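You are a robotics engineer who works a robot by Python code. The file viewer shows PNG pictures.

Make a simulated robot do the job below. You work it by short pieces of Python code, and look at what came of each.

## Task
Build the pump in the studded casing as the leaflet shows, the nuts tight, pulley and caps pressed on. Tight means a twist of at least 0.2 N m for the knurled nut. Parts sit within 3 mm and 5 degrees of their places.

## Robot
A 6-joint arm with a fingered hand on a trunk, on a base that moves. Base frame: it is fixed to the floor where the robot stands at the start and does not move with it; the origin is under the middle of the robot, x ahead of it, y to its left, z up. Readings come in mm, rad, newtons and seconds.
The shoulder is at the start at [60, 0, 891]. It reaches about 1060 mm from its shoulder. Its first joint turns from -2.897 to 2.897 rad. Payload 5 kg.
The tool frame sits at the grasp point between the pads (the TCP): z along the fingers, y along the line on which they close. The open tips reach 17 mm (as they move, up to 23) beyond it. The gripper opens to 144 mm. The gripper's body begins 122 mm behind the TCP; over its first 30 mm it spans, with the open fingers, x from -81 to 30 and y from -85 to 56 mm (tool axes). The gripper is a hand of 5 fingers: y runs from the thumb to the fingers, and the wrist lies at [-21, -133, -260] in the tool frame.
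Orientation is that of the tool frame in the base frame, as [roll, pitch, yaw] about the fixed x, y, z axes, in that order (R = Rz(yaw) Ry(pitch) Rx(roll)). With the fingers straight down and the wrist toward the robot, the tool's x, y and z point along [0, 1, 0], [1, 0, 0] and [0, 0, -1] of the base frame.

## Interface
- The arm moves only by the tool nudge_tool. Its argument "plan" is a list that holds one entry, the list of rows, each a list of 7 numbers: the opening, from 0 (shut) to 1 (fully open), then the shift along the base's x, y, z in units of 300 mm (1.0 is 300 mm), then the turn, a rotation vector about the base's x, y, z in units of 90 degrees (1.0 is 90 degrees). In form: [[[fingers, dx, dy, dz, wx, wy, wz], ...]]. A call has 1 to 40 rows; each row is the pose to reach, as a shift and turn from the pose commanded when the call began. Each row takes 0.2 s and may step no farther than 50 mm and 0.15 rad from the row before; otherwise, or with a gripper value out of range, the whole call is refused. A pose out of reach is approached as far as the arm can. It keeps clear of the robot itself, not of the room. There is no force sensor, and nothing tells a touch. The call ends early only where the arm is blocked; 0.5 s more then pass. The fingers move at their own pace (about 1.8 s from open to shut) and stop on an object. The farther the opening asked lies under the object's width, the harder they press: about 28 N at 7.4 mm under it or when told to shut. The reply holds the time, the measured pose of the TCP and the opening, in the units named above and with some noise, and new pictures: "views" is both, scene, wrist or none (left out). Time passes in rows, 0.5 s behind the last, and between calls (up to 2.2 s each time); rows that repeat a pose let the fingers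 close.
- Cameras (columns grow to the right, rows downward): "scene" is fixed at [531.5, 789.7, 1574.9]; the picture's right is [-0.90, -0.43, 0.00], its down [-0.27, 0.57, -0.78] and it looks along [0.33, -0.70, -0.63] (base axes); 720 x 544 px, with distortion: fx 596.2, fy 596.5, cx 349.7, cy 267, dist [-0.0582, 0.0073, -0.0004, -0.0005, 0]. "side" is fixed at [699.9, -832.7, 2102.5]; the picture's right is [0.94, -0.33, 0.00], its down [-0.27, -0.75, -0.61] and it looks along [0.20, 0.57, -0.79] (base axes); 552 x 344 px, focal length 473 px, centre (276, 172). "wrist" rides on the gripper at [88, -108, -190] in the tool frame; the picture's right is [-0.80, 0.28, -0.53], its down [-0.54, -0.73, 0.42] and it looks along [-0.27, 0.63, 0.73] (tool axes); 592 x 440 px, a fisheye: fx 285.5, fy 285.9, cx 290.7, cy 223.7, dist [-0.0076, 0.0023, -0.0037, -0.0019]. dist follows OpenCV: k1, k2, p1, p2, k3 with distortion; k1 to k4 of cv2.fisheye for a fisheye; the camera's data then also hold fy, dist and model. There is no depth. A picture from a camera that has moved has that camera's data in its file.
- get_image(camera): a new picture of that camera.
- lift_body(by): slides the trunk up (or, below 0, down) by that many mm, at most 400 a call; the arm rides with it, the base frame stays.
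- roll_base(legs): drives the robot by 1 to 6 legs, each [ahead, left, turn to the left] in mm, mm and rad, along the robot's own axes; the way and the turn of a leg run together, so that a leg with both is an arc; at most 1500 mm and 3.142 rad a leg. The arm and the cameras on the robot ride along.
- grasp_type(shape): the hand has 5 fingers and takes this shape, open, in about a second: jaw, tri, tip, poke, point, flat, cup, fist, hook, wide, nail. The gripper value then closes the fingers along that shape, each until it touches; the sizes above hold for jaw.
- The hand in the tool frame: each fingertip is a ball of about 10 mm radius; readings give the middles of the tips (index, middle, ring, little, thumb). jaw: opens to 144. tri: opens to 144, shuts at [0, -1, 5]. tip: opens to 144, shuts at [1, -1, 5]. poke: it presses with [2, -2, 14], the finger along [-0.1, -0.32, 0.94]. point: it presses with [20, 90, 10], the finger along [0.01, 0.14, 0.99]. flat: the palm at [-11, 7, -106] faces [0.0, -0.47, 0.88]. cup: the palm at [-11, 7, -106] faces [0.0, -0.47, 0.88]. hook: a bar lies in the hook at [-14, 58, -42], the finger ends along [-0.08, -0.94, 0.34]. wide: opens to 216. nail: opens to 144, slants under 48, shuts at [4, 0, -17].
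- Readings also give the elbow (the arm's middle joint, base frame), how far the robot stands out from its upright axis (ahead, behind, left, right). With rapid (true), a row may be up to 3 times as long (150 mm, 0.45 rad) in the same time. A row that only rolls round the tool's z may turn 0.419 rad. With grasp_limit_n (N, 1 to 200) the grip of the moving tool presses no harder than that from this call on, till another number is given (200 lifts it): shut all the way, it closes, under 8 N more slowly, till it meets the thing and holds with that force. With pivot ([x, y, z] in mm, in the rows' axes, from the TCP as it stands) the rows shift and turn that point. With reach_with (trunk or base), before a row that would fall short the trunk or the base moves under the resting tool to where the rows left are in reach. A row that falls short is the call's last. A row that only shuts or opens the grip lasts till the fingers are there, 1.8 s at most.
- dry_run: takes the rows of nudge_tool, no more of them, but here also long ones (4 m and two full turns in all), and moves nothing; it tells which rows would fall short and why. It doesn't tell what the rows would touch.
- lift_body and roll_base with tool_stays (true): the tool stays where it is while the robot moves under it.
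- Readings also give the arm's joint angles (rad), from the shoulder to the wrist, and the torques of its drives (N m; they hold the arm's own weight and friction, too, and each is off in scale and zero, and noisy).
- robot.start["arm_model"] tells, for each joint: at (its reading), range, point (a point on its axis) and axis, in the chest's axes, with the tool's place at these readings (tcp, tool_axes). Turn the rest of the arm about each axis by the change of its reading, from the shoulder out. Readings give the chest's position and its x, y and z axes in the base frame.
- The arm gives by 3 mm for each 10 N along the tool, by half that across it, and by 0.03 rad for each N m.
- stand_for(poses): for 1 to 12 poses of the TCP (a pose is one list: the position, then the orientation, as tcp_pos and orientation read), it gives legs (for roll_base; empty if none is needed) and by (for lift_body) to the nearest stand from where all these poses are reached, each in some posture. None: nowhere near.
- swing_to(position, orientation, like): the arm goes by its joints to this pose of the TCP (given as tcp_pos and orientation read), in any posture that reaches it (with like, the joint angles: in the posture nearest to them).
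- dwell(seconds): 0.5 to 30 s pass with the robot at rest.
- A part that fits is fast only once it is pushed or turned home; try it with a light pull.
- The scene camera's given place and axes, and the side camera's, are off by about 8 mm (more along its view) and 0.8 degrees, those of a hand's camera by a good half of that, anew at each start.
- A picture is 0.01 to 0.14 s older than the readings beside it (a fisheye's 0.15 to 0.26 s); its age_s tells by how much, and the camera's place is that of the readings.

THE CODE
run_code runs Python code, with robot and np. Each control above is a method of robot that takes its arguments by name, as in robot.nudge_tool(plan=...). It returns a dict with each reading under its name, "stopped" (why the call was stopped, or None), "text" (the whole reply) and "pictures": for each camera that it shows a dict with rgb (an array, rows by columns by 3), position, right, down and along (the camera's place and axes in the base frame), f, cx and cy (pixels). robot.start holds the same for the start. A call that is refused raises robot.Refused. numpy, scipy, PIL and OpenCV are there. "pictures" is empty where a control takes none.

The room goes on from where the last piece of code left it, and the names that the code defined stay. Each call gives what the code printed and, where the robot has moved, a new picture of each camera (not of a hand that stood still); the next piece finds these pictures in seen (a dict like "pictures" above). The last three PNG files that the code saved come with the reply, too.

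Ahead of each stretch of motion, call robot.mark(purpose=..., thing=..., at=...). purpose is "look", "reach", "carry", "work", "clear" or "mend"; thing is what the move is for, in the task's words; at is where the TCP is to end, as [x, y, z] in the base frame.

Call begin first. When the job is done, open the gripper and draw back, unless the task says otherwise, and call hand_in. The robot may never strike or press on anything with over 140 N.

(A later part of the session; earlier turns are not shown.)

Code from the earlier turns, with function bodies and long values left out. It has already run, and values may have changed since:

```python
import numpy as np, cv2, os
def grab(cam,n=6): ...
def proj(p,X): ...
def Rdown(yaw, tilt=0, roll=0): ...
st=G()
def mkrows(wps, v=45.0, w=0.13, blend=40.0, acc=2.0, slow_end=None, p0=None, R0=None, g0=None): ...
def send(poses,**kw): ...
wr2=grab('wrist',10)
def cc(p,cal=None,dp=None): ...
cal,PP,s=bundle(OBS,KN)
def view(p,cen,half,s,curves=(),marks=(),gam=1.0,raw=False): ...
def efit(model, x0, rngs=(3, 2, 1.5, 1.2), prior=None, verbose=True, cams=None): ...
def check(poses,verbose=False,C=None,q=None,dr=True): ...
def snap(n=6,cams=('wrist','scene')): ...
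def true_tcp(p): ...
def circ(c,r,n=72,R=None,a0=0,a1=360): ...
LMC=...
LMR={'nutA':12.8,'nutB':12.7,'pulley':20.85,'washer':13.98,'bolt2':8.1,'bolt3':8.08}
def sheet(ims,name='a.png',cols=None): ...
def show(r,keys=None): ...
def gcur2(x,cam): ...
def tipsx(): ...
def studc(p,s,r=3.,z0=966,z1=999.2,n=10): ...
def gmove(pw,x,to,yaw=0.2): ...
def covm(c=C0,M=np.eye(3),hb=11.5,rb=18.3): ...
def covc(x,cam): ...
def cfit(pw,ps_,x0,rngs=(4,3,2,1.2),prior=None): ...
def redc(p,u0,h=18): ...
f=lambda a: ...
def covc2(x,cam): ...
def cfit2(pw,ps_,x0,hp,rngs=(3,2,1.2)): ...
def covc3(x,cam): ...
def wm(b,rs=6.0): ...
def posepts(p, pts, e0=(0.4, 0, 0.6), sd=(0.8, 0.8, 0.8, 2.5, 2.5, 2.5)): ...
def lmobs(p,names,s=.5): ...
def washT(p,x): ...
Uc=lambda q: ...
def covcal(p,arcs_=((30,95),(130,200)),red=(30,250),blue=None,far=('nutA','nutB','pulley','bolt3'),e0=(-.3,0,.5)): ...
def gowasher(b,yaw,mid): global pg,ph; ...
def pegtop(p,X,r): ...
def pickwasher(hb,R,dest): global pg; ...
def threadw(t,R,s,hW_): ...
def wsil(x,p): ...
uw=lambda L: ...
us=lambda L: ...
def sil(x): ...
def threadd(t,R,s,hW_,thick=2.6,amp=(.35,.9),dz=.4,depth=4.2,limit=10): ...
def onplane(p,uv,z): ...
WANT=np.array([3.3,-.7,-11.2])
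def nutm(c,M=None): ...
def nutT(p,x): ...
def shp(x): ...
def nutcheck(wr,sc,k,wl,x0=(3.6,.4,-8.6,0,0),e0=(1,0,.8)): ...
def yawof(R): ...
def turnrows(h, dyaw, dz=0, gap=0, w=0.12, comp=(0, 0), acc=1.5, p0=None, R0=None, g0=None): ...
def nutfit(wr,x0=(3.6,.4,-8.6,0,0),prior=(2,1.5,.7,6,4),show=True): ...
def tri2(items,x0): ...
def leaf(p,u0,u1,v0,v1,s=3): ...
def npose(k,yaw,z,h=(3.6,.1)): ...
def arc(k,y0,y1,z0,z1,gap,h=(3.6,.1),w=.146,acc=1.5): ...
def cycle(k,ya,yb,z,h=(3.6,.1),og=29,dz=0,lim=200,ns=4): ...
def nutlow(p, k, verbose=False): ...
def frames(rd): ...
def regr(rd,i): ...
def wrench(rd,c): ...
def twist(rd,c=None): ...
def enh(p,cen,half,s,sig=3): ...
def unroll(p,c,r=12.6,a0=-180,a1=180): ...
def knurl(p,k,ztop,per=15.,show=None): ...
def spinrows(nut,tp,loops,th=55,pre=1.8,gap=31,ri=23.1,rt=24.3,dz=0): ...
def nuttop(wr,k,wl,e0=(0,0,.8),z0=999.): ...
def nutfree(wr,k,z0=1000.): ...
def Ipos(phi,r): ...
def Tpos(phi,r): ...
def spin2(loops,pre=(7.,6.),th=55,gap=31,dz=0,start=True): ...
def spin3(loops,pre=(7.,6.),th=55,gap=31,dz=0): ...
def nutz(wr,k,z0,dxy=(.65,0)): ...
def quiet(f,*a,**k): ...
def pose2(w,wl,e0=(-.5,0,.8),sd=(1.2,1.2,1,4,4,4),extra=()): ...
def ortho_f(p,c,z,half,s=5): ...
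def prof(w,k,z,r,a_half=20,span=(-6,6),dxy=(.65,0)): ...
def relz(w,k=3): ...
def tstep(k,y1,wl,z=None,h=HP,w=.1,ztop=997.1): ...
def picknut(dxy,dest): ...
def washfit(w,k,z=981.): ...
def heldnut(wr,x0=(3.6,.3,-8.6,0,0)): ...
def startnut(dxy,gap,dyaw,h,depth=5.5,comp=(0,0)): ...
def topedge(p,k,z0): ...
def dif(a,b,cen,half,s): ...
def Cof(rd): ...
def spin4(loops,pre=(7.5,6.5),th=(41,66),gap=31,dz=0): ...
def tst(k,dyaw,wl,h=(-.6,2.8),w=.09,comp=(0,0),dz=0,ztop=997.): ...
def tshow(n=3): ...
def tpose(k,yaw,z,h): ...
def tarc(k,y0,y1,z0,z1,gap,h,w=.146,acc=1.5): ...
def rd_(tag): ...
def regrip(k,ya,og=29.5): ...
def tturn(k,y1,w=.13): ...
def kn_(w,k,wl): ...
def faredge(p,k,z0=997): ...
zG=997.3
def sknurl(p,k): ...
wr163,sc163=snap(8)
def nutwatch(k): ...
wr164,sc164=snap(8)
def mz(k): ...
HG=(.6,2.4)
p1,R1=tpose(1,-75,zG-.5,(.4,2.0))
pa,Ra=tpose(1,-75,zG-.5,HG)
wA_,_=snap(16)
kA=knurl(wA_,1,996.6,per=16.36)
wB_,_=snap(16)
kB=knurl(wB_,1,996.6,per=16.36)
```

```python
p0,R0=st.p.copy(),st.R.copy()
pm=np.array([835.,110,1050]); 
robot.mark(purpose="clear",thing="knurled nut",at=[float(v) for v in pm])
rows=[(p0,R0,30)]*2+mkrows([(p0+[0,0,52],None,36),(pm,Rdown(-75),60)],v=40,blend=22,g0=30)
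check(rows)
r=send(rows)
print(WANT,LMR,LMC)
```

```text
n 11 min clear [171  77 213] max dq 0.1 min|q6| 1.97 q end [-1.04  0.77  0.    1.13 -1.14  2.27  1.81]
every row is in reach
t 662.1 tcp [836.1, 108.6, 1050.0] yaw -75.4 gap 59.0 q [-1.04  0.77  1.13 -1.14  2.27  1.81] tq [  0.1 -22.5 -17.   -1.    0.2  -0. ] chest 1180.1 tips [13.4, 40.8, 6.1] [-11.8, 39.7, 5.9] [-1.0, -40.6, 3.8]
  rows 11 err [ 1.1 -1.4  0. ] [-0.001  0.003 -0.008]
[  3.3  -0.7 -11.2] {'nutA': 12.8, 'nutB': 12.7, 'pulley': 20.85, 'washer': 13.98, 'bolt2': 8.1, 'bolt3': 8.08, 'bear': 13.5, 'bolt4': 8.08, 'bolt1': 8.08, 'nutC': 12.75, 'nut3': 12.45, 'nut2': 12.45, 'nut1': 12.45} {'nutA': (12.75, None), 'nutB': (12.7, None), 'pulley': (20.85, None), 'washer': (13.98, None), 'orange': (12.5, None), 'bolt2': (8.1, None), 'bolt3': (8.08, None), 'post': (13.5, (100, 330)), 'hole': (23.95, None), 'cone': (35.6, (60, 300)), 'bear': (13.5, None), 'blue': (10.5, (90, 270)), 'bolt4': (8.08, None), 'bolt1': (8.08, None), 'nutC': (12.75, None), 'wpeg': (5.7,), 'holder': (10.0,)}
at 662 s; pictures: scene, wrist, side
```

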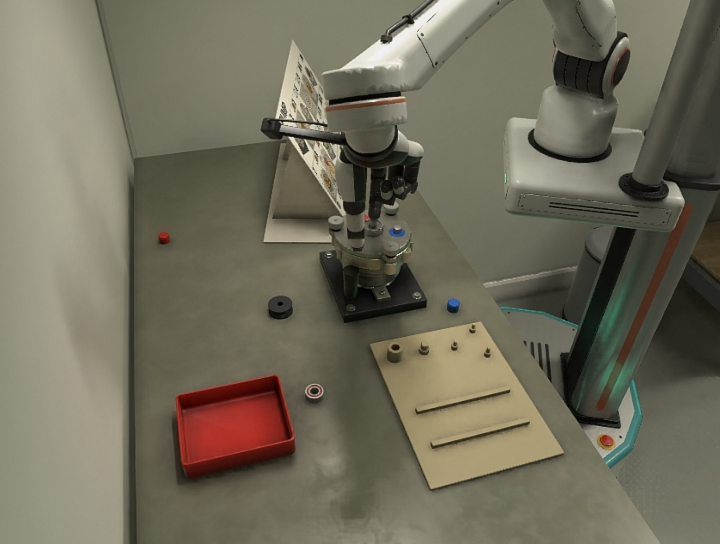

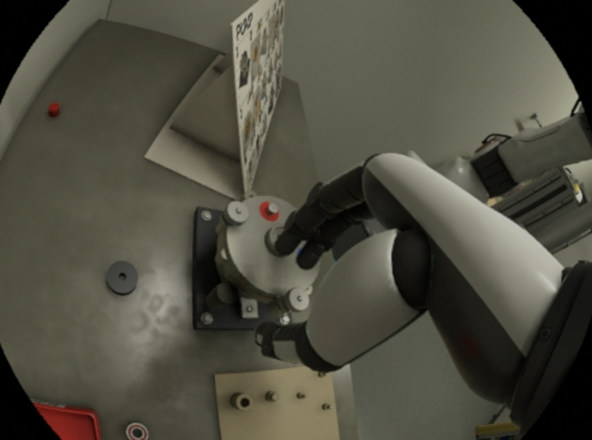

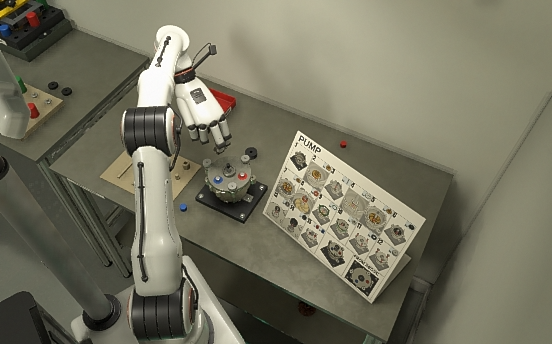

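```python
wr166,sc166=snap(12)
sheet([leaf(wr2,0,.52,.66,1,s=7)],'a.png')
sheet([leaf(wr2,.5,1,.62,1,s=7)],'b.png')
ims=[]
for w_ in (wr163,wr164,wr166):
    ims.append(view(w_,PP['bear'],24,10,gam=.8)); ims.append(view(w_,PP['pulley'],24,10,gam=.6))
ims.append(view(sc166,PP['bear'],24,10,gam=.8)); ims.append(view(sc166,PP['pulley'],24,10,gam=.6))
sheet(ims,'c.png',cols=4)
```

```text
cam-tcp err [ 0.54 -0.38  0.35] [-0.002  0.003 -0.005]
scaled 0.981404958677686
at 662 s; pictures: a.png, b.png, c.png
```

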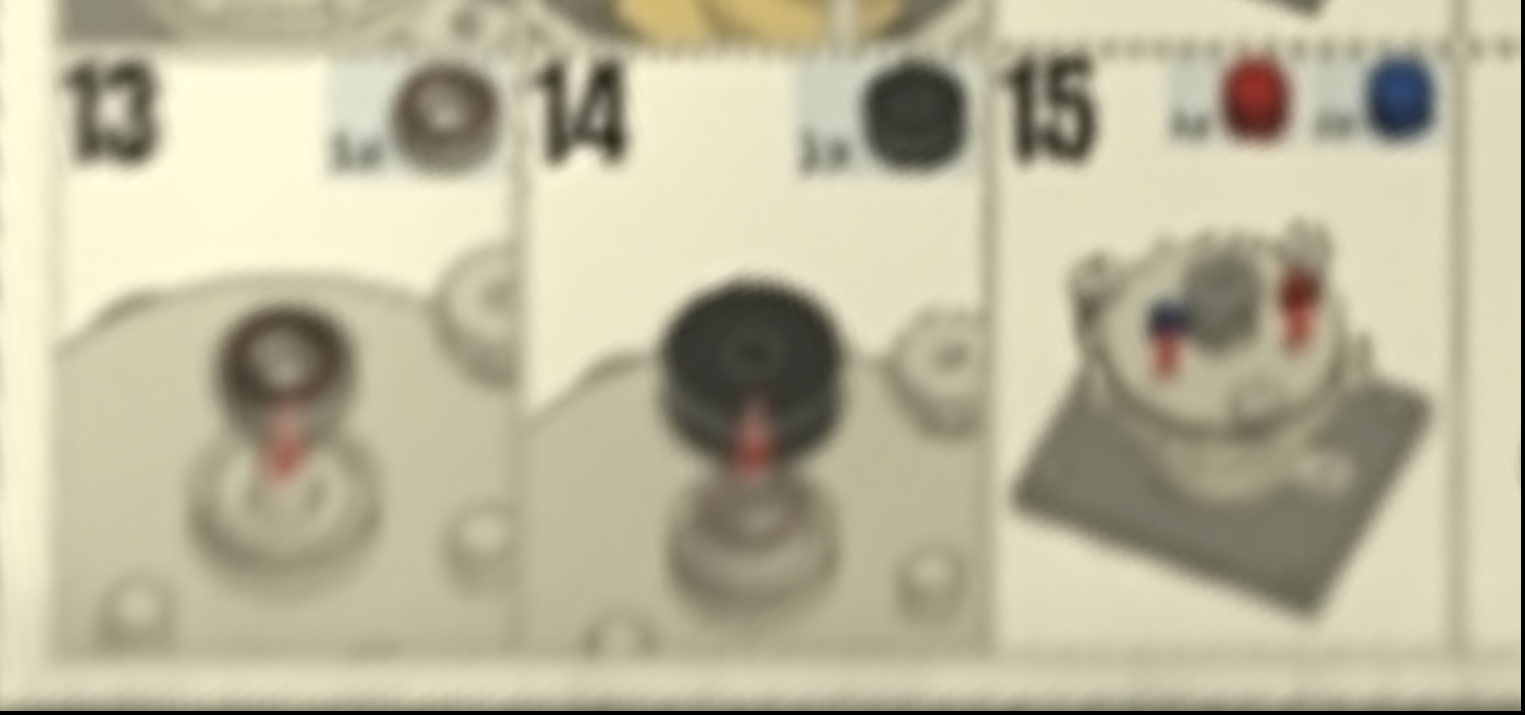

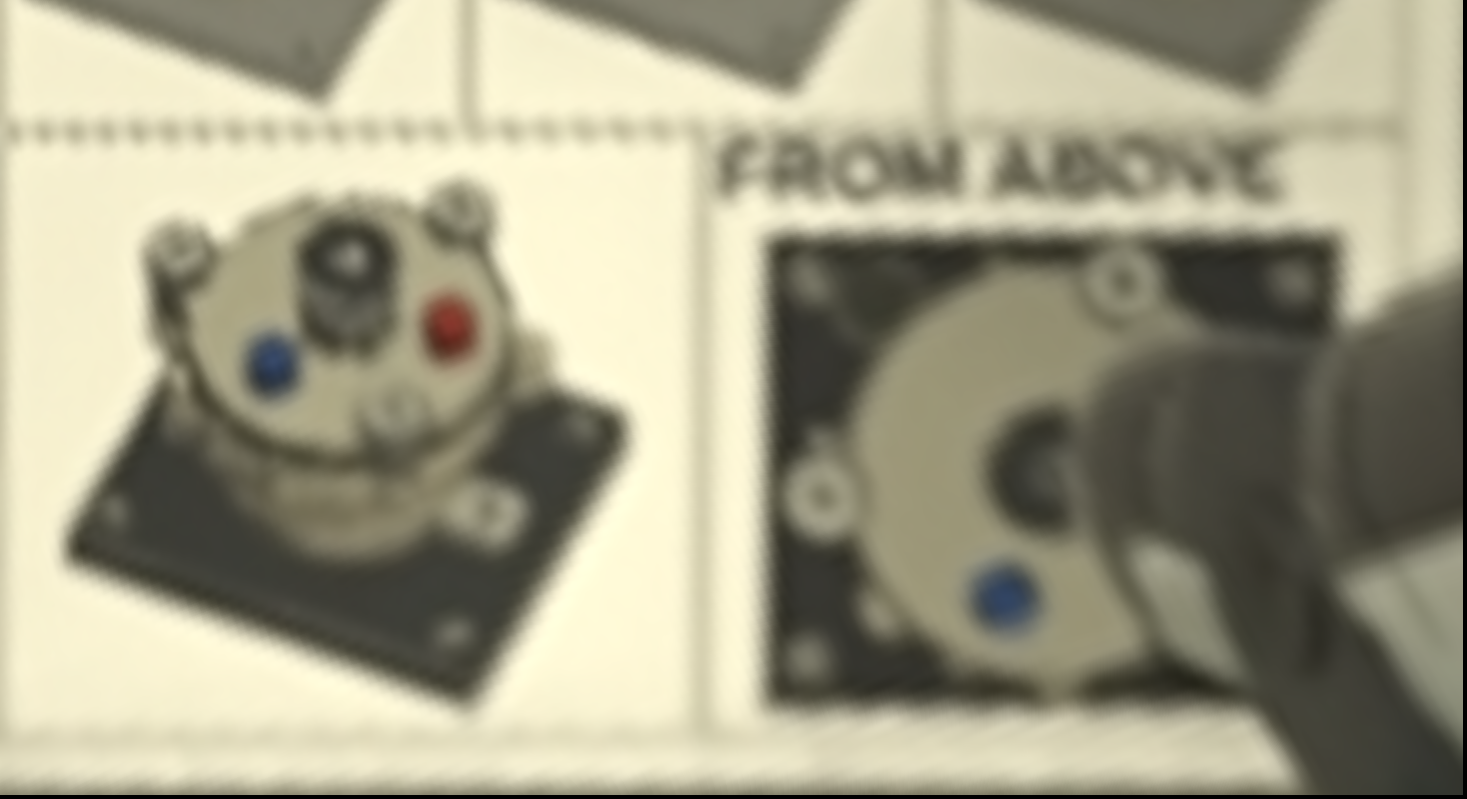

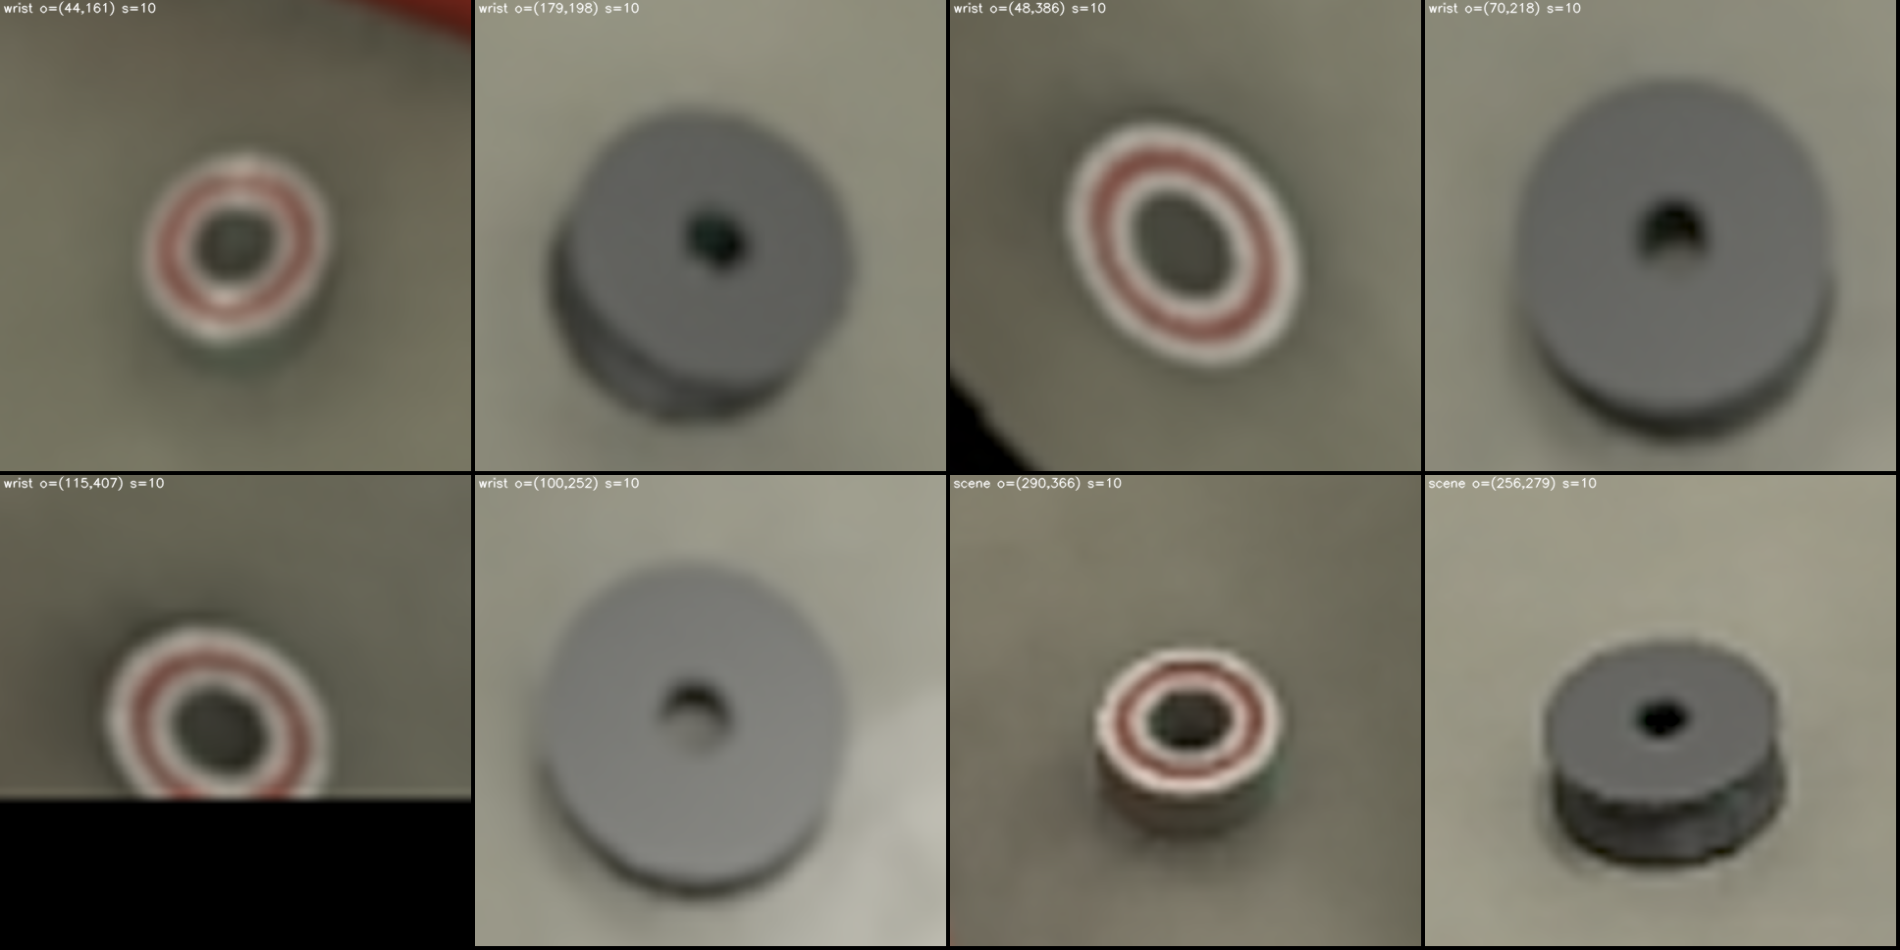

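```python
Rg=Rdown(-48); e=np.array([-.4,-.4,.6])
pg=PP['bear']-Rg@WANT-e
robot.mark(purpose="reach",thing="bearing",at=[float(v) for v in pg])
r=robot.grasp_type(shape='nail'); st.gap=144; st.last=r; show(r)
rows=mkrows([(np.r_[pg[0]+2,pg[1]-35,985],Rg,50),(pg+[0,0,55],Rg,36),(pg+[0,0,9],Rg,35.5)],v=42,blend=[70,25],slow_end=(12,12))
check(rows)
for p,R,g in rows: print(p.round(0),round(g))
```

```text
t 663.0 tcp [836.2, 108.6, 1050.1] yaw -75.1 gap 140.2 q [-1.04  0.77  1.14 -1.13  2.26  1.81] tq [ -0.4 -22.3 -17.   -1.    0.2   0. ] chest 1180.1 tips [1.4, 80.9, 3.7] [-12.0, -6.0, -63.0] [-0.2, -81.9, 3.6]
    [822. 250. 982.] [-1.15  1.38  0.21 -1.56  2.59  1.14] 0.003 (359, 263, 167)
    [820. 276. 953.] [-1.16  1.41  0.21 -1.44  2.42  1.26] 0.048 (358, 273, 169)
    [820. 291. 919.] [-1.17  1.46  0.21 -1.36  2.32  1.37] 0.082 (352, 276, 170)
    [819. 295. 896.] [-1.17  1.49  0.21 -1.32  2.26  1.42] 0.091 (347, 276, 170)
    [819. 295. 881.] [-1.17  1.5   0.21 -1.3   2.23  1.45] 0.093 (343, 276, 170)
    [819. 295. 872.] [-1.17  1.51  0.21 -1.28  2.21  1.46] 0.094 (341, 275, 171)
    [819. 295. 869.] [-1.17  1.52  0.21 -1.28  2.21  1.47] 0.094 (340, 275, 171)
n 12 min clear [320 169 167] max dq 0.41 min|q6| 2.21 q end [-1.17  1.52  0.    0.21 -1.28  2.21  1.47]
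would fall short: row 7, 8, 9, 10, 11, 12 (row 7: the arm is stretched; short by 40.0 mm and 0.052 rad; no clear posture reaches the last pose from here; it does with the base 141.0 mm ahead and 141.0 to the left; it does with the tool turned by [0.524, -0.035, 0.0] rad about the base axes; with reach_with the robot looks for a place from which the rows are in reach)
[ 834.  117. 1047.] 140
[ 832.  138. 1038.] 127
[ 830.  165. 1026.] 109
[ 827.  193. 1014.] 92
[ 825.  221. 1001.] 75
[822. 250. 982.] 58
[820. 276. 953.] 44
[820. 291. 919.] 37
[819. 295. 896.] 36
[819. 295. 881.] 36
[819. 295. 872.] 36
[819. 295. 869.] 36
at 663 s; pictures: scene, wrist, side
```

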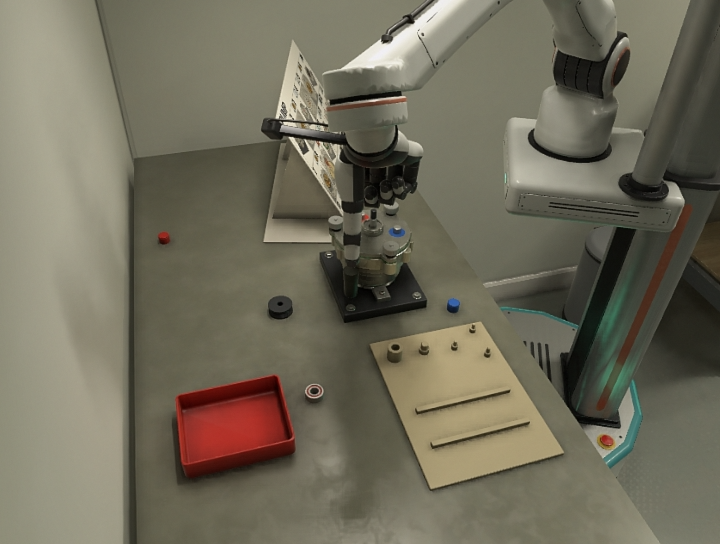

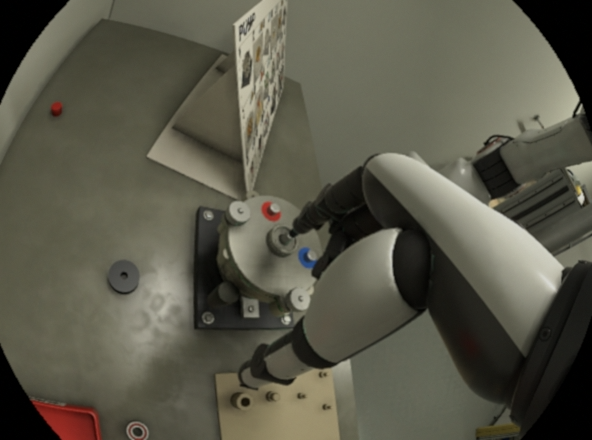

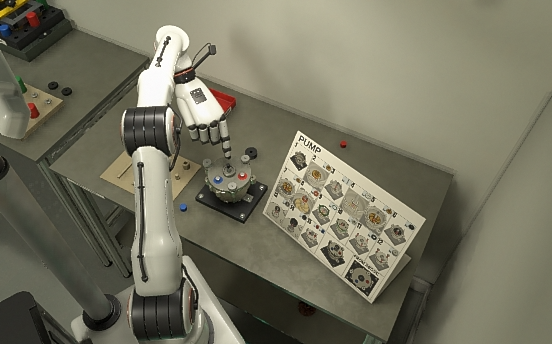

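```python
for yw in (-30,-20,-15,-10,0,10):
    Rg=Rdown(yw); pg=PP['bear']-Rg@WANT
    print('yaw',yw,'tray corner in tool',(Rg.T@(np.array([869,315,897.])-pg)).round(0))
    rows=mkrows([(np.r_[pg[0]+2,pg[1]-35,985],Rg,50),(pg+[0,0,55],Rg,36),(pg,Rg,35.5)],v=42,blend=[70,25],slow_end=(12,12))
    check(rows)
sheet([view(sc166,[850,320,885],(75,60),6,curves=[np.linspace([795,396,897],[869,315,897],30),np.linspace([982,409,897],[869,315,897],30)],gam=.8),view(wr163,[850,320,885],(75,60),6,curves=[np.linspace([795,396,897],[869,315,897],30),np.linspace([982,409,897],[869,315,897],30)],gam=.8)])
```

```text
yaw -30 tray corner in tool [ 43.  32. -36.]
n 13 min clear [319 168 182] max dq 0.21 min|q6| 1.95 q end [-1.19  1.54  0.    0.21 -1.28  2.05  1.31]
every row is in reach
yaw -20 tray corner in tool [ 36.  38. -36.]
n 14 min clear [319 168 205] max dq 0.12 min|q6| 1.66 q end [-1.19  1.27  0.    0.7  -1.14  1.66  1.5 ]
every row is in reach
yaw -15 tray corner in tool [ 33.  41. -36.]
n 15 min clear [319 167 207] max dq 0.1 min|q6| 1.54 q end [-1.19  1.21  0.    0.81 -1.12  1.54  1.51]
every row is in reach
yaw -10 tray corner in tool [ 29.  44. -36.]
n 15 min clear [319 167 204] max dq 0.11 min|q6| 1.43 q end [-1.19  1.16  0.    0.91 -1.11  1.43  1.52]
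every row is in reach
yaw 0 tray corner in tool [ 21.  47. -36.]
n 17 min clear [318 167 198] max dq 0.11 min|q6| 1.24 q end [-1.18  1.08  0.    1.06 -1.1   1.24  1.52]
every row is in reach
yaw 10 tray corner in tool [ 12.  50. -36.]
n 18 min clear [318 167 194] max dq 0.11 min|q6| 1.05 q end [-1.17  1.01  0.    1.19 -1.1   1.05  1.5 ]
every row is in reach
at 663 s; pictures: scene, wrist, side, a.png
```

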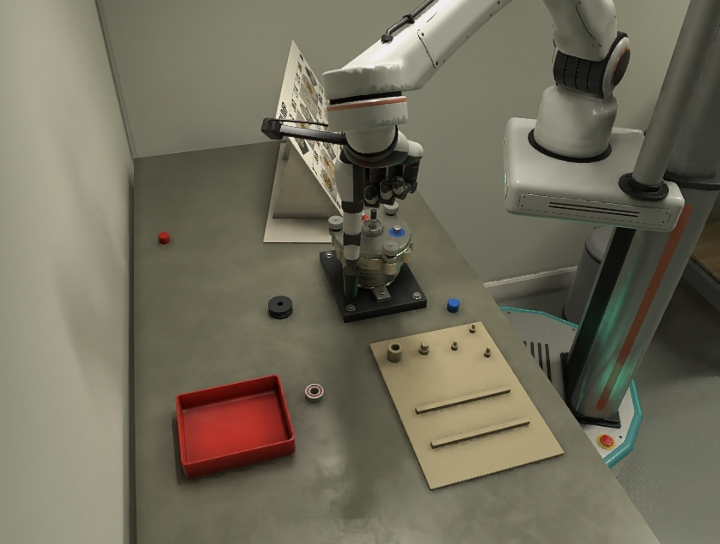

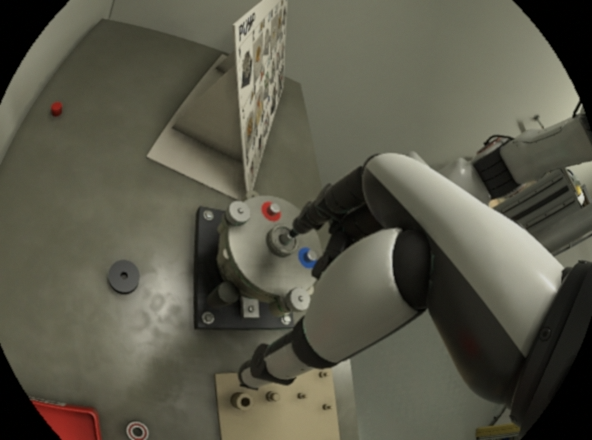

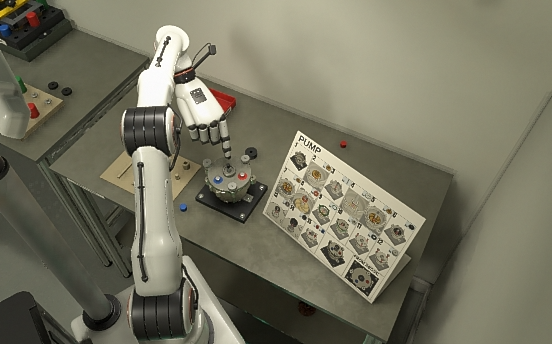

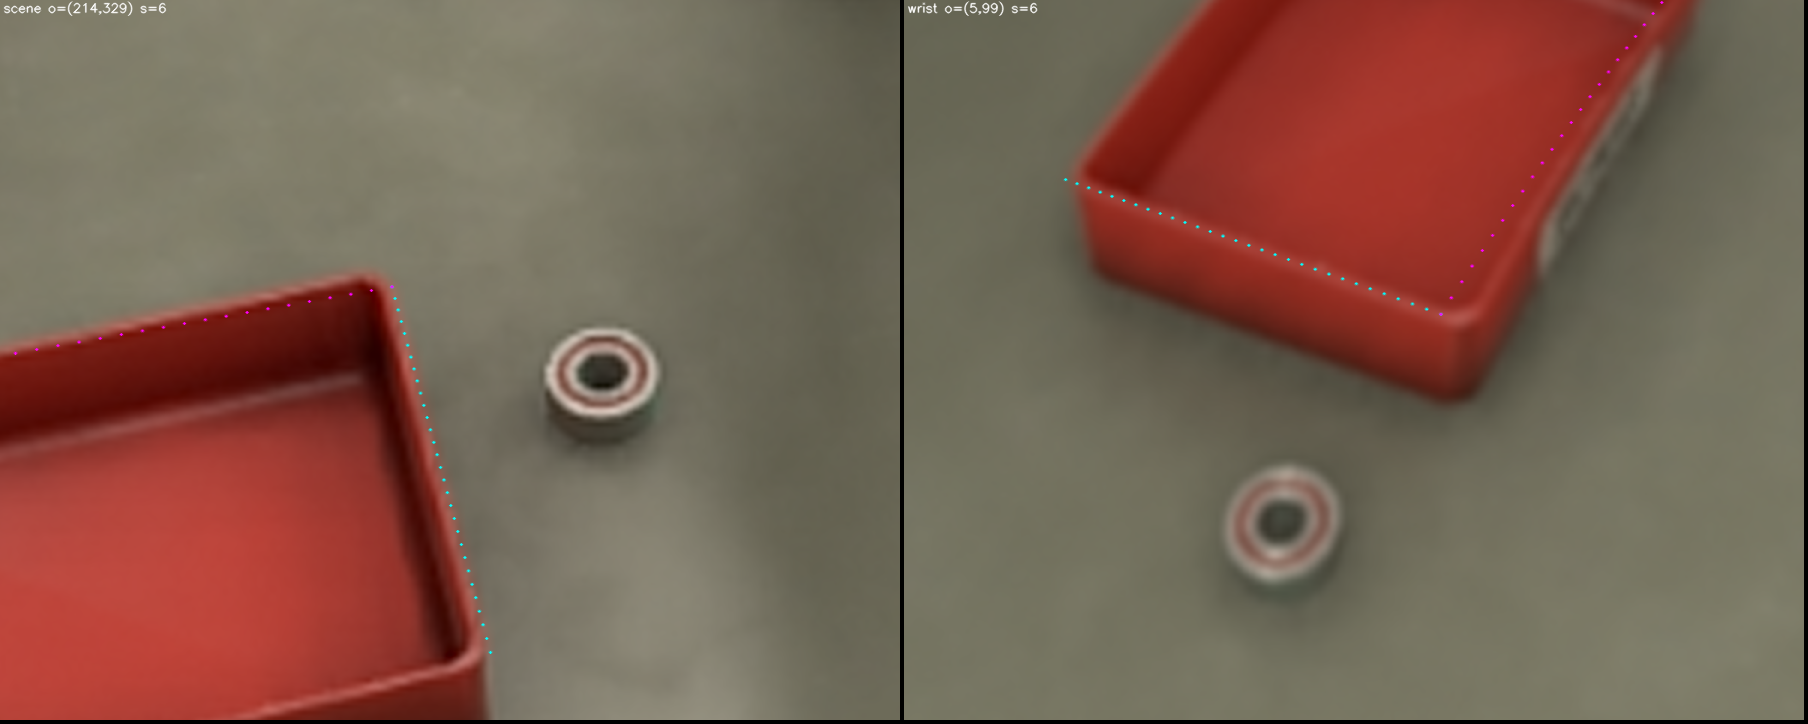

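```python
Rg=Rdown(-20); e=np.array([.4,-.4,.4])
pg=PP['bear']-Rg@WANT-e
robot.mark(purpose="reach",thing="bearing",at=[float(v) for v in pg])
rows=mkrows([(np.r_[pg[0]+2,pg[1]-35,995],Rg,46),(pg+[0,0,60],Rg,36),(pg+[0,0,10],Rg,35.5)],v=42,blend=[70,25],slow_end=(12,12))
check(rows)
r=send(rows)
wr167,sc167=snap(12)
t,R=true_tcp(wr167); print(t,(R.T@(PP['bear']-t)).round(1),tipsx())
sheet([view(wr167,PP['bear'],60,7,curves=[circ(PP['bear'],14,60)],gam=.7),view(sc167,PP['bear'],60,7,gam=.7)])
```

```text
n 14 min clear [319 168 205] max dq 0.11 min|q6| 1.67 q end [-1.19  1.26  0.    0.7  -1.14  1.67  1.49]
every row is in reach
t 666.3 tcp [819.8, 293.0, 870.3] yaw -20.1 gap 35.7 q [-1.19  1.26  0.7  -1.14  1.67  1.49] tq [ -0.5 -26.8 -18.4  -1.8  -0.2   0. ] chest 1180.1 tips [3.0, 28.1, -15.6] [-13.3, -6.0, -67.7] [2.2, -28.9, -18.2]
  rows 14 err [-0.2 -1.4 -0.4] [-0.002 -0.001 -0.002]
  cam-tcp err [0.08 0.67 1.42] [-0.001 -0.001  0.001]
[820.123 295.084 872.075] [ 2.4 -0.  -0.2] [[  2.6  28.8 -16.3]
 [-13.2  -5.9 -67.3]
 [  2.  -28.4 -18.3]]
at 666 s; pictures: scene, wrist, side, a.png
```

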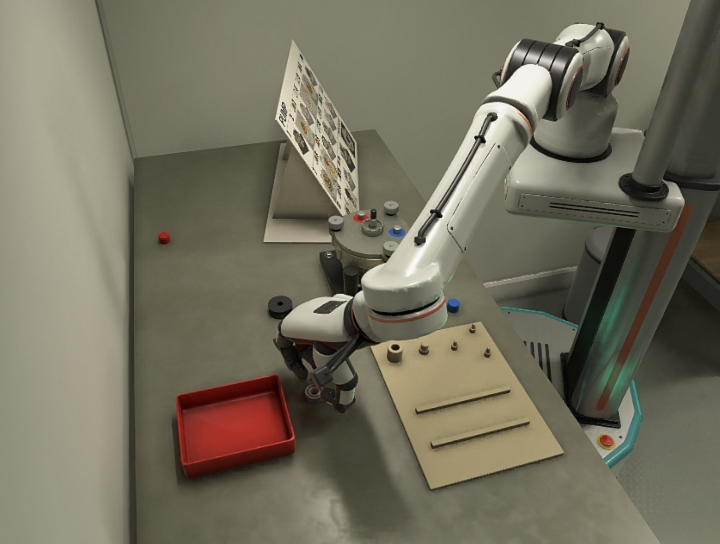

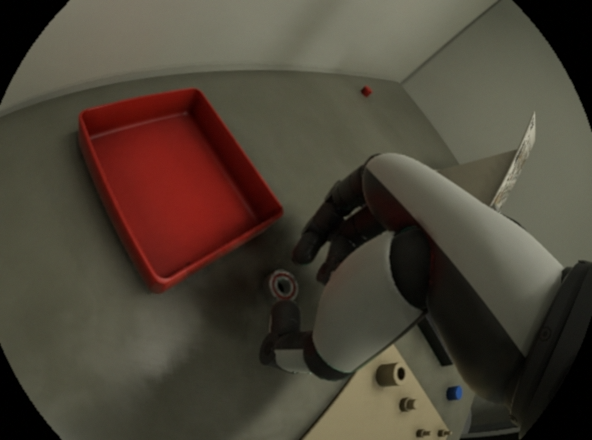

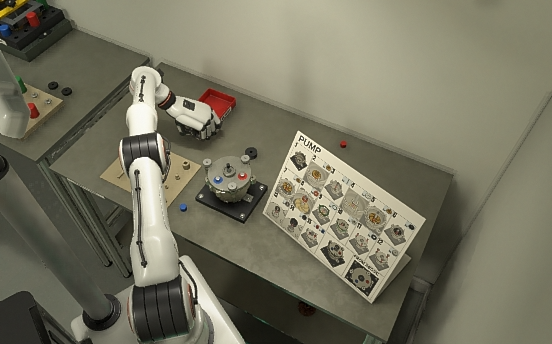

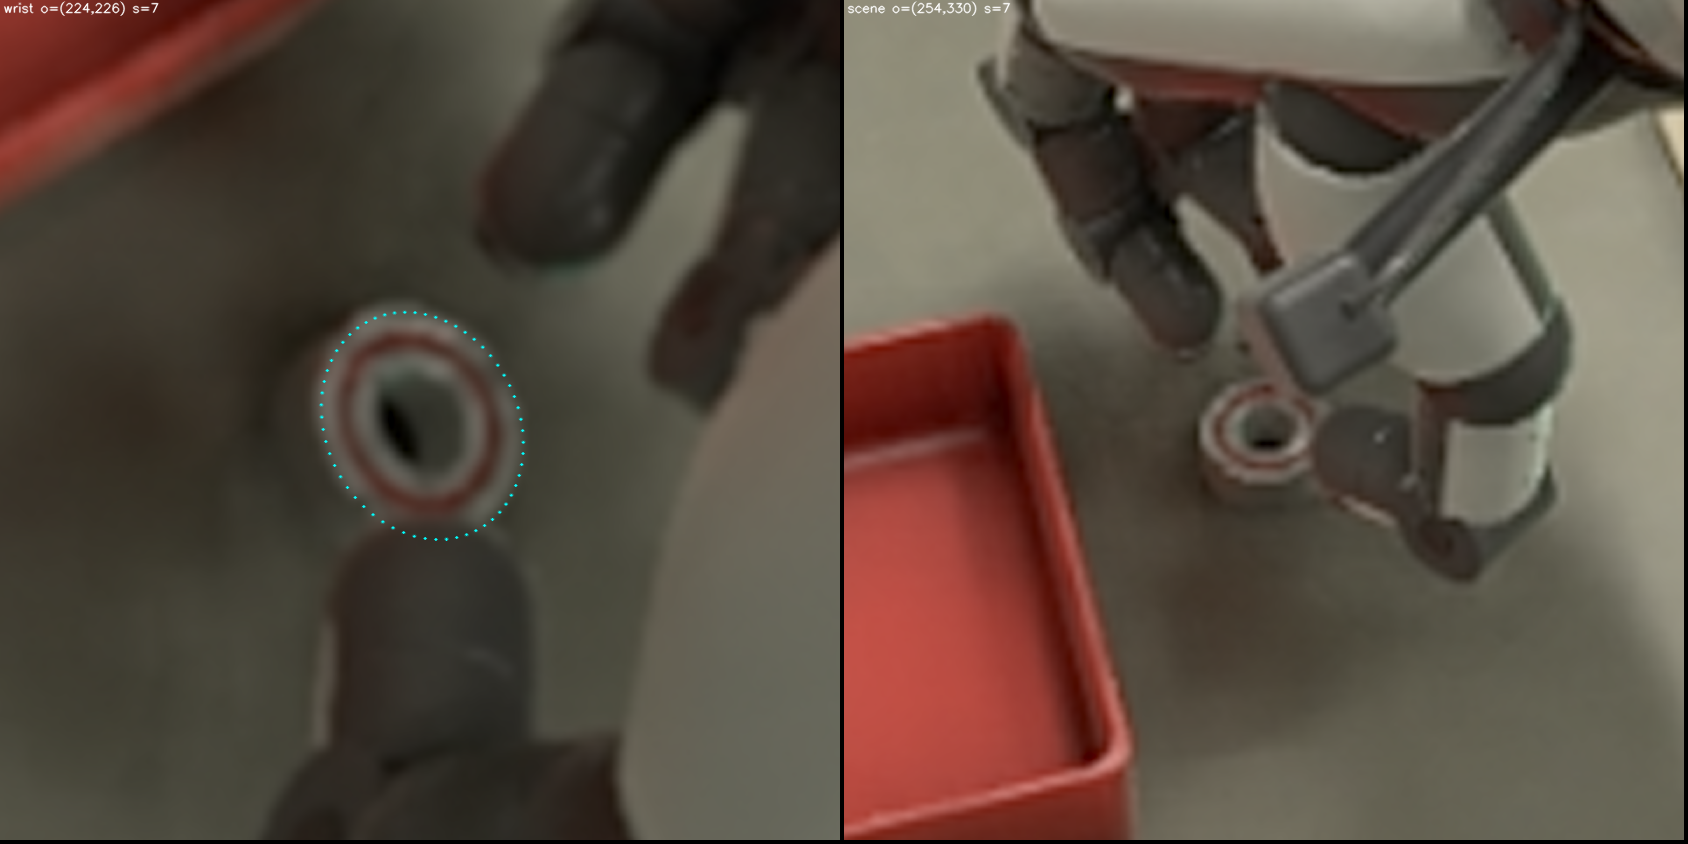

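```python
t,R=pose2(wr167,['bear','blue'],e0=(.4,-.6,.3))
hb=R.T@(PP['bear']-t); print(t,hb)
x=efit(lambda x:[dict(p=wr167,P=circ(np.r_[PP['bear'][:2]+x[:2],872.3],x[2],80),pol=0),dict(p=wr167,P=circ(np.r_[PP['bear'][:2]+x[:2],872.3],x[3],60))],[0,0,14,6.3],(2,1.5,1.2))
x=efit(lambda x:[dict(p=sc166,P=circ(np.r_[PP['bear'][:2]+x[:2],872.3],x[2],80),pol=0),dict(p=sc166,P=circ(np.r_[PP['bear'][:2]+x[:2],872.3],x[3],60))],[0,0,14,6.3],(2,1.5,1.2))
sheet([view(wr167,PP['bear'],30,14,curves=[circ(PP['bear'],14,60),circ(PP['bear'],6.3,30),circ(PP['bear']-[0,0,11.3],14,60),circ(PP['bear']-[0,0,11.3],6.3,30)],gam=.6)])
```

```text
dp [-0.1  -3.71 -1.02 10.96 -1.91  0.09] res [[0.2, 0.1], [-0.3, -0.0]] true-cmd [-0.02 -3.05  0.4 ]
[820.024 291.37  871.051] [ 5.944 -1.203 -1.138]
fit [ 0.85 -1.29 12.82  7.47] +- [0.24 0.2  0.17 0.25] n [75, 48] med 0.329
fit [-0.69  1.32 12.56  6.22] +- [0.46 0.48 0.49 0.44] n [80, 60] med 0.396
at 666 s; pictures: a.png
```

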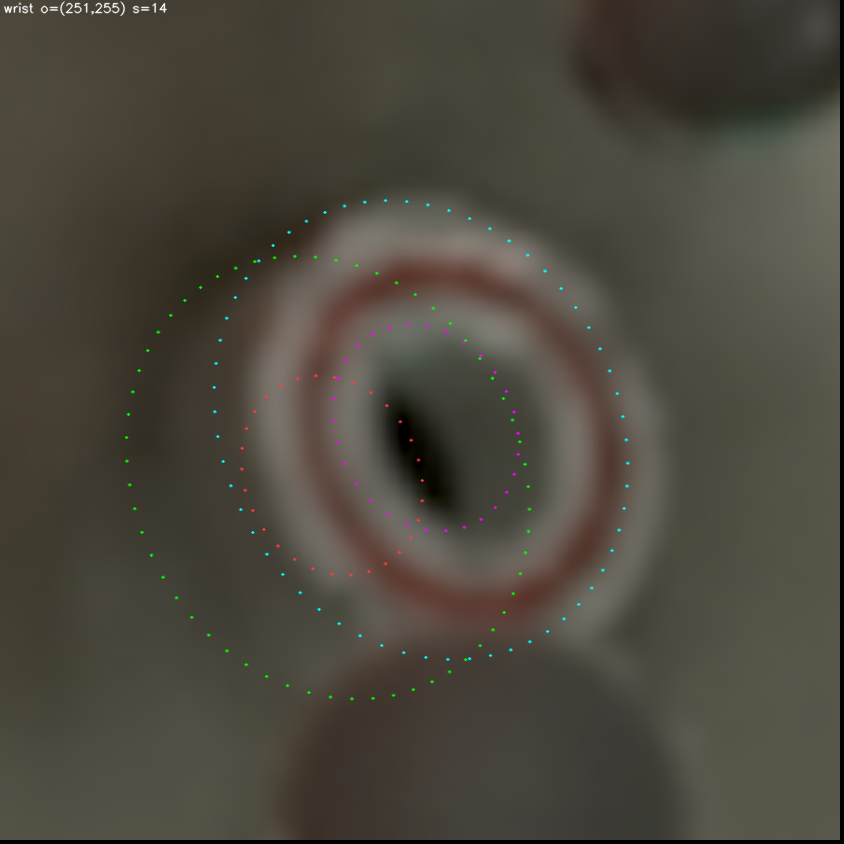

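```python
from scipy.optimize import minimize
def redmap(p):
    f=p.get('f32',p['rgb'].astype(np.float32)); return ((f[...,0]-f[...,1])/(f.mean(-1)+20)).astype(np.float32)
def redring(p,model,x0,mask=None):
    m=redmap(p); q=cc(p)
    def f(x):
        uv=proj(q,model(x)).astype(np.float32); v=cv2.remap(m,uv[None,:,0],uv[None,:,1],cv2.INTER_CUBIC)[0]
        return -(v if mask is None else v[mask]).mean()
    from scipy.ndimage import map_coordinates
    def f(x):
        uv=proj(q,model(x)); v=map_coordinates(m,[uv[:,1],uv[:,0]],order=3,mode='nearest')
        return -(v if mask is None else v[mask]).mean()
    s=minimize(f,x0,method='Nelder-Mead',options=dict(initial_simplex=np.vstack([x0,np.array(x0)+np.eye(len(x0))*.8]),xatol=.01,fatol=1e-6)); return s.x,-s.fun
wr167.pop('dp',None)
xs,v=redring(sc166,lambda x:circ(np.r_[PP['bear'][:2]+x[:2],872.3],x[2],60),[0,0,10.]); print('scene',xs,v)
xw,v=redring(wr167,lambda x:circ(np.r_[PP['bear'][:2]+x[:2],872.3],x[2],60),[0,0,10.]); print('wrist',xw,v)
t,R=true_tcp(wr167); cb=np.r_[PP['bear'][:2]+xw[:2],872.3]; print(t-st.p,R.T@(cb-t))
uv=proj(cc(wr167),cb)[0]
t,R=posepts(wr167,[(PP['bear'],uv,.3)]+lmobs(wr167,['blue'],.6),e0=(.4,-.6,.3),sd=(1.2,1.2,1,4,4,4)); hb=R.T@(PP['bear']-t); print(t,hb)
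sheet([view(wr167,PP['bear'],30,14,curves=[circ(PP['bear'],14,60),circ(PP['bear'],6.3,30),circ(PP['bear']-[0,0,11.3],14,60),circ(PP['bear']-[0,0,11.3],6.3,30)],gam=.6)])
```

```text
scene [-0.319  0.548 10.033] 0.3492034375667572
wrist [ 0.228  0.735 10.206] 0.39623934030532837
[0.078 0.668 1.421] [ 3.175 -0.065 -0.225]
dp [ 0.15 -1.29 -1.08  4.74 -1.5   0.07] res [[0.1, 0.0], [-0.6, -0.1]] true-cmd [ 0.23 -0.63  0.34]
[820.276 293.79  870.995] [ 3.577 -0.613 -1.242]
at 666 s; pictures: a.png
```

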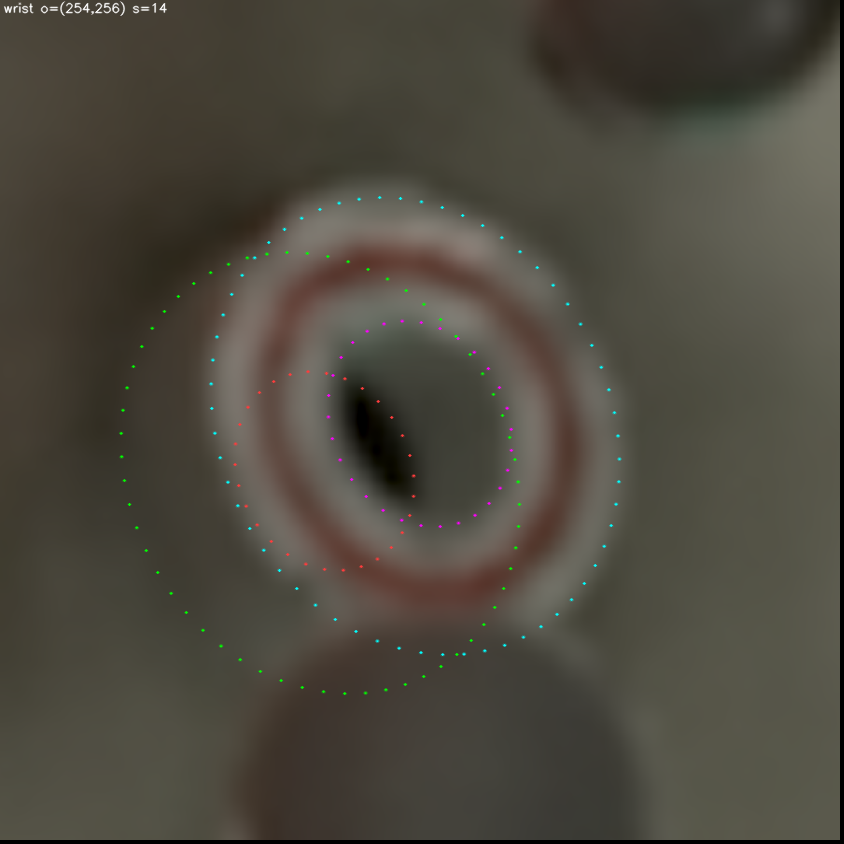

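```python
Rr=st.R.copy(); pg=st.p+R@(hb-WANT)
r=send(mkrows([(pg,Rr,34)],v=6,acc=1)+[(pg,Rr,29.5),(pg,Rr,24.5)]+[(pg,Rr,0)]*5,grasp_limit_n=26)
tp=tipsx(); dd=np.linalg.norm(tp[0]-tp[2]); print(tp.tolist(),dd)
if 40<dd<48:
    robot.mark(purpose="carry",thing="bearing",at=[849.,20.,1025.])
    r=send(mkrows([(pg+[0,0,14],Rr,0)],v=4,acc=1.2))
    tp=tipsx(); dd=np.linalg.norm(tp[0]-tp[2]); print(tp.tolist(),dd)
wr168,sc168=snap(12); t,R=true_tcp(wr168); c=t+R@[3.6,0,-8.6]
sheet([view(wr168,c,35,11,gam=.6),view(sc168,c,35,11,gam=.6)])
```

```text
t 669.0 tcp [820.3, 295.2, 862.5] yaw -20.1 gap 20.4 q [-1.19  1.27  0.69 -1.14  1.67  1.49] tq [ -0.9 -25.3 -17.9  -1.6  -0.1  -0. ] chest 1180.1 tips [4.1, 20.6, -15.5] [-12.0, -3.5, -83.8] [2.5, -21.6, -16.8]
  rows 10 err [0.1 0.5 1.8] [-0.001 -0.002 -0.002]
[[3.6, 20.8, -16.3], [-11.6, -3.5, -83.3], [3.1, -21.6, -18.3]] 42.4500883391307
t 670.3 tcp [819.8, 295.5, 874.8] yaw -20.1 gap 20.0 q [-1.19  1.26  0.69 -1.15  1.69  1.47] tq [ -0.7 -27.3 -18.5  -2.   -0.1   0. ] chest 1180.3 tips [4.1, 20.6, -15.5] [-12.3, -2.3, -83.2] [2.5, -21.6, -16.8]
  rows 5 err [-0.4  0.8  0.1] [-0.002 -0.001 -0.002]
[[3.6, 20.8, -16.3], [-12.2, -2.2, -83.3], [3.1, -21.6, -18.3]] 42.4500883391307
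  cam-tcp err [-1.17  1.7   1.23] [-0.001 -0.    -0.002]
at 670 s; pictures: scene, wrist, side, a.png
```

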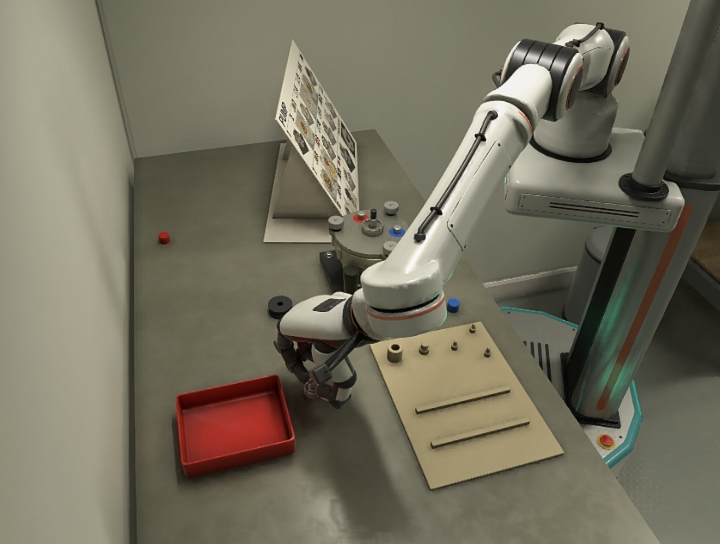

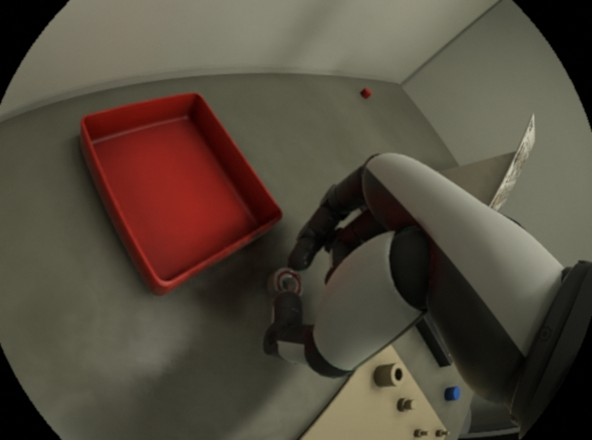

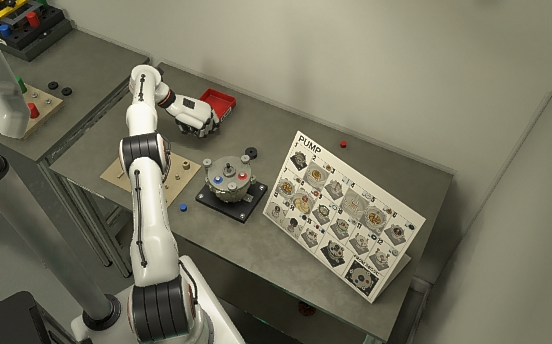

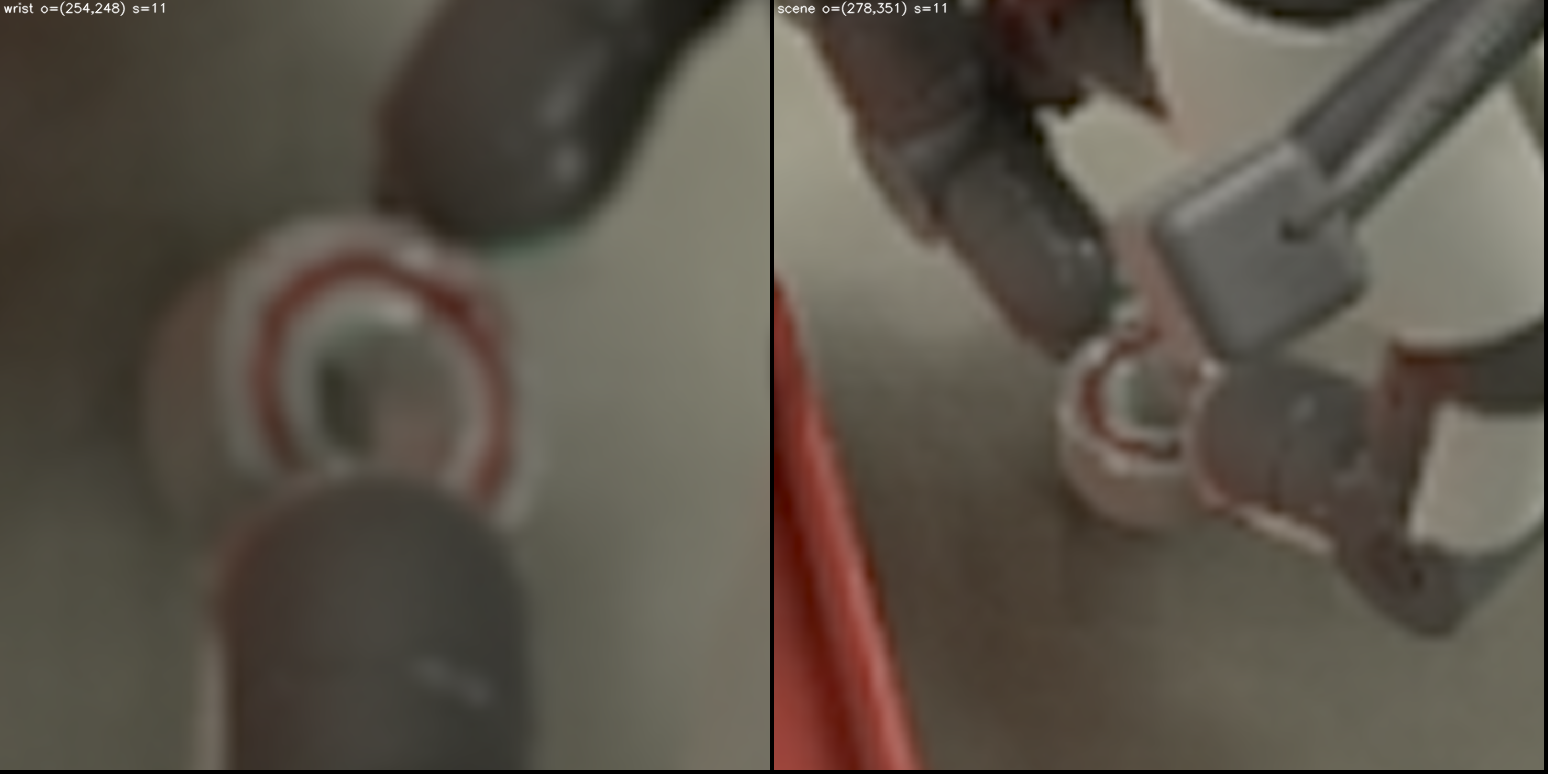

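```python
Rg=Rdown(-10); e=np.array([.8,-.5,.7]); hB=np.array([3.4,-.2,-8.8])
pg=np.array([852.7,23,1019.5+11.3+6])-Rg@hB-e
robot.mark(purpose="carry",thing="bearing",at=[float(v) for v in pg])
rows=mkrows([(st.p+[0,-5,70],None,0),(np.r_[835,170,1045],Rg,0),(pg+[0,0,17],Rg,0),(pg,Rg,0)],v=32,blend=[35,60,14],slow_end=(10,8),acc=2.5)
check(rows)
r=send(rows); tp=tipsx(); print(tp.tolist(),np.linalg.norm(tp[0]-tp[2]))
wr169,sc169=snap(16); t,R=pose2(wr169,['pulley','bolt1','bolt3','nut2','nut3']); c=t+R@hB
sheet([view(wr169,c,35,11,gam=.6),view(sc169,c,35,11,gam=.6)])
```

```text
n 17 min clear [271  91 205] max dq 0.17 min|q6| 1.17 q end [-1.05  0.21  0.    2.05 -1.11  1.17  1.66]
every row is in reach
t 674.2 tcp [850.3, 20.0, 1026.4] yaw -10.4 gap 20.0 q [-1.06  0.22  2.04 -1.12  1.18  1.66] tq [  0.1 -14.7 -17.8  -1.7   0.1  -0. ] chest 1180.1 tips [4.1, 20.6, -15.5] [-12.3, -2.3, -83.2] [4.1, -22.3, -18.6]
  rows 17 err [-1.2 -0.1 -0.9] [-0.004  0.001 -0.006]
[[3.4, 20.2, -16.7], [-11.7, -2.5, -83.7], [4.2, -21.6, -18.7]] 41.855465592918684
  cam-tcp err [-0.51  0.79  1.1 ] [-0.005 -0.    -0.003]
dp [-0.51 -1.09 -0.28 -0.    1.25 -1.43] res [[-0.3, -0.2], [1.3, 1.9], [-0.0, -0.2], [0.2, -0.1], [-0.3, 0.2]] true-cmd [-1.02 -0.3   0.82]
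at 674 s; pictures: scene, wrist, side, a.png
```

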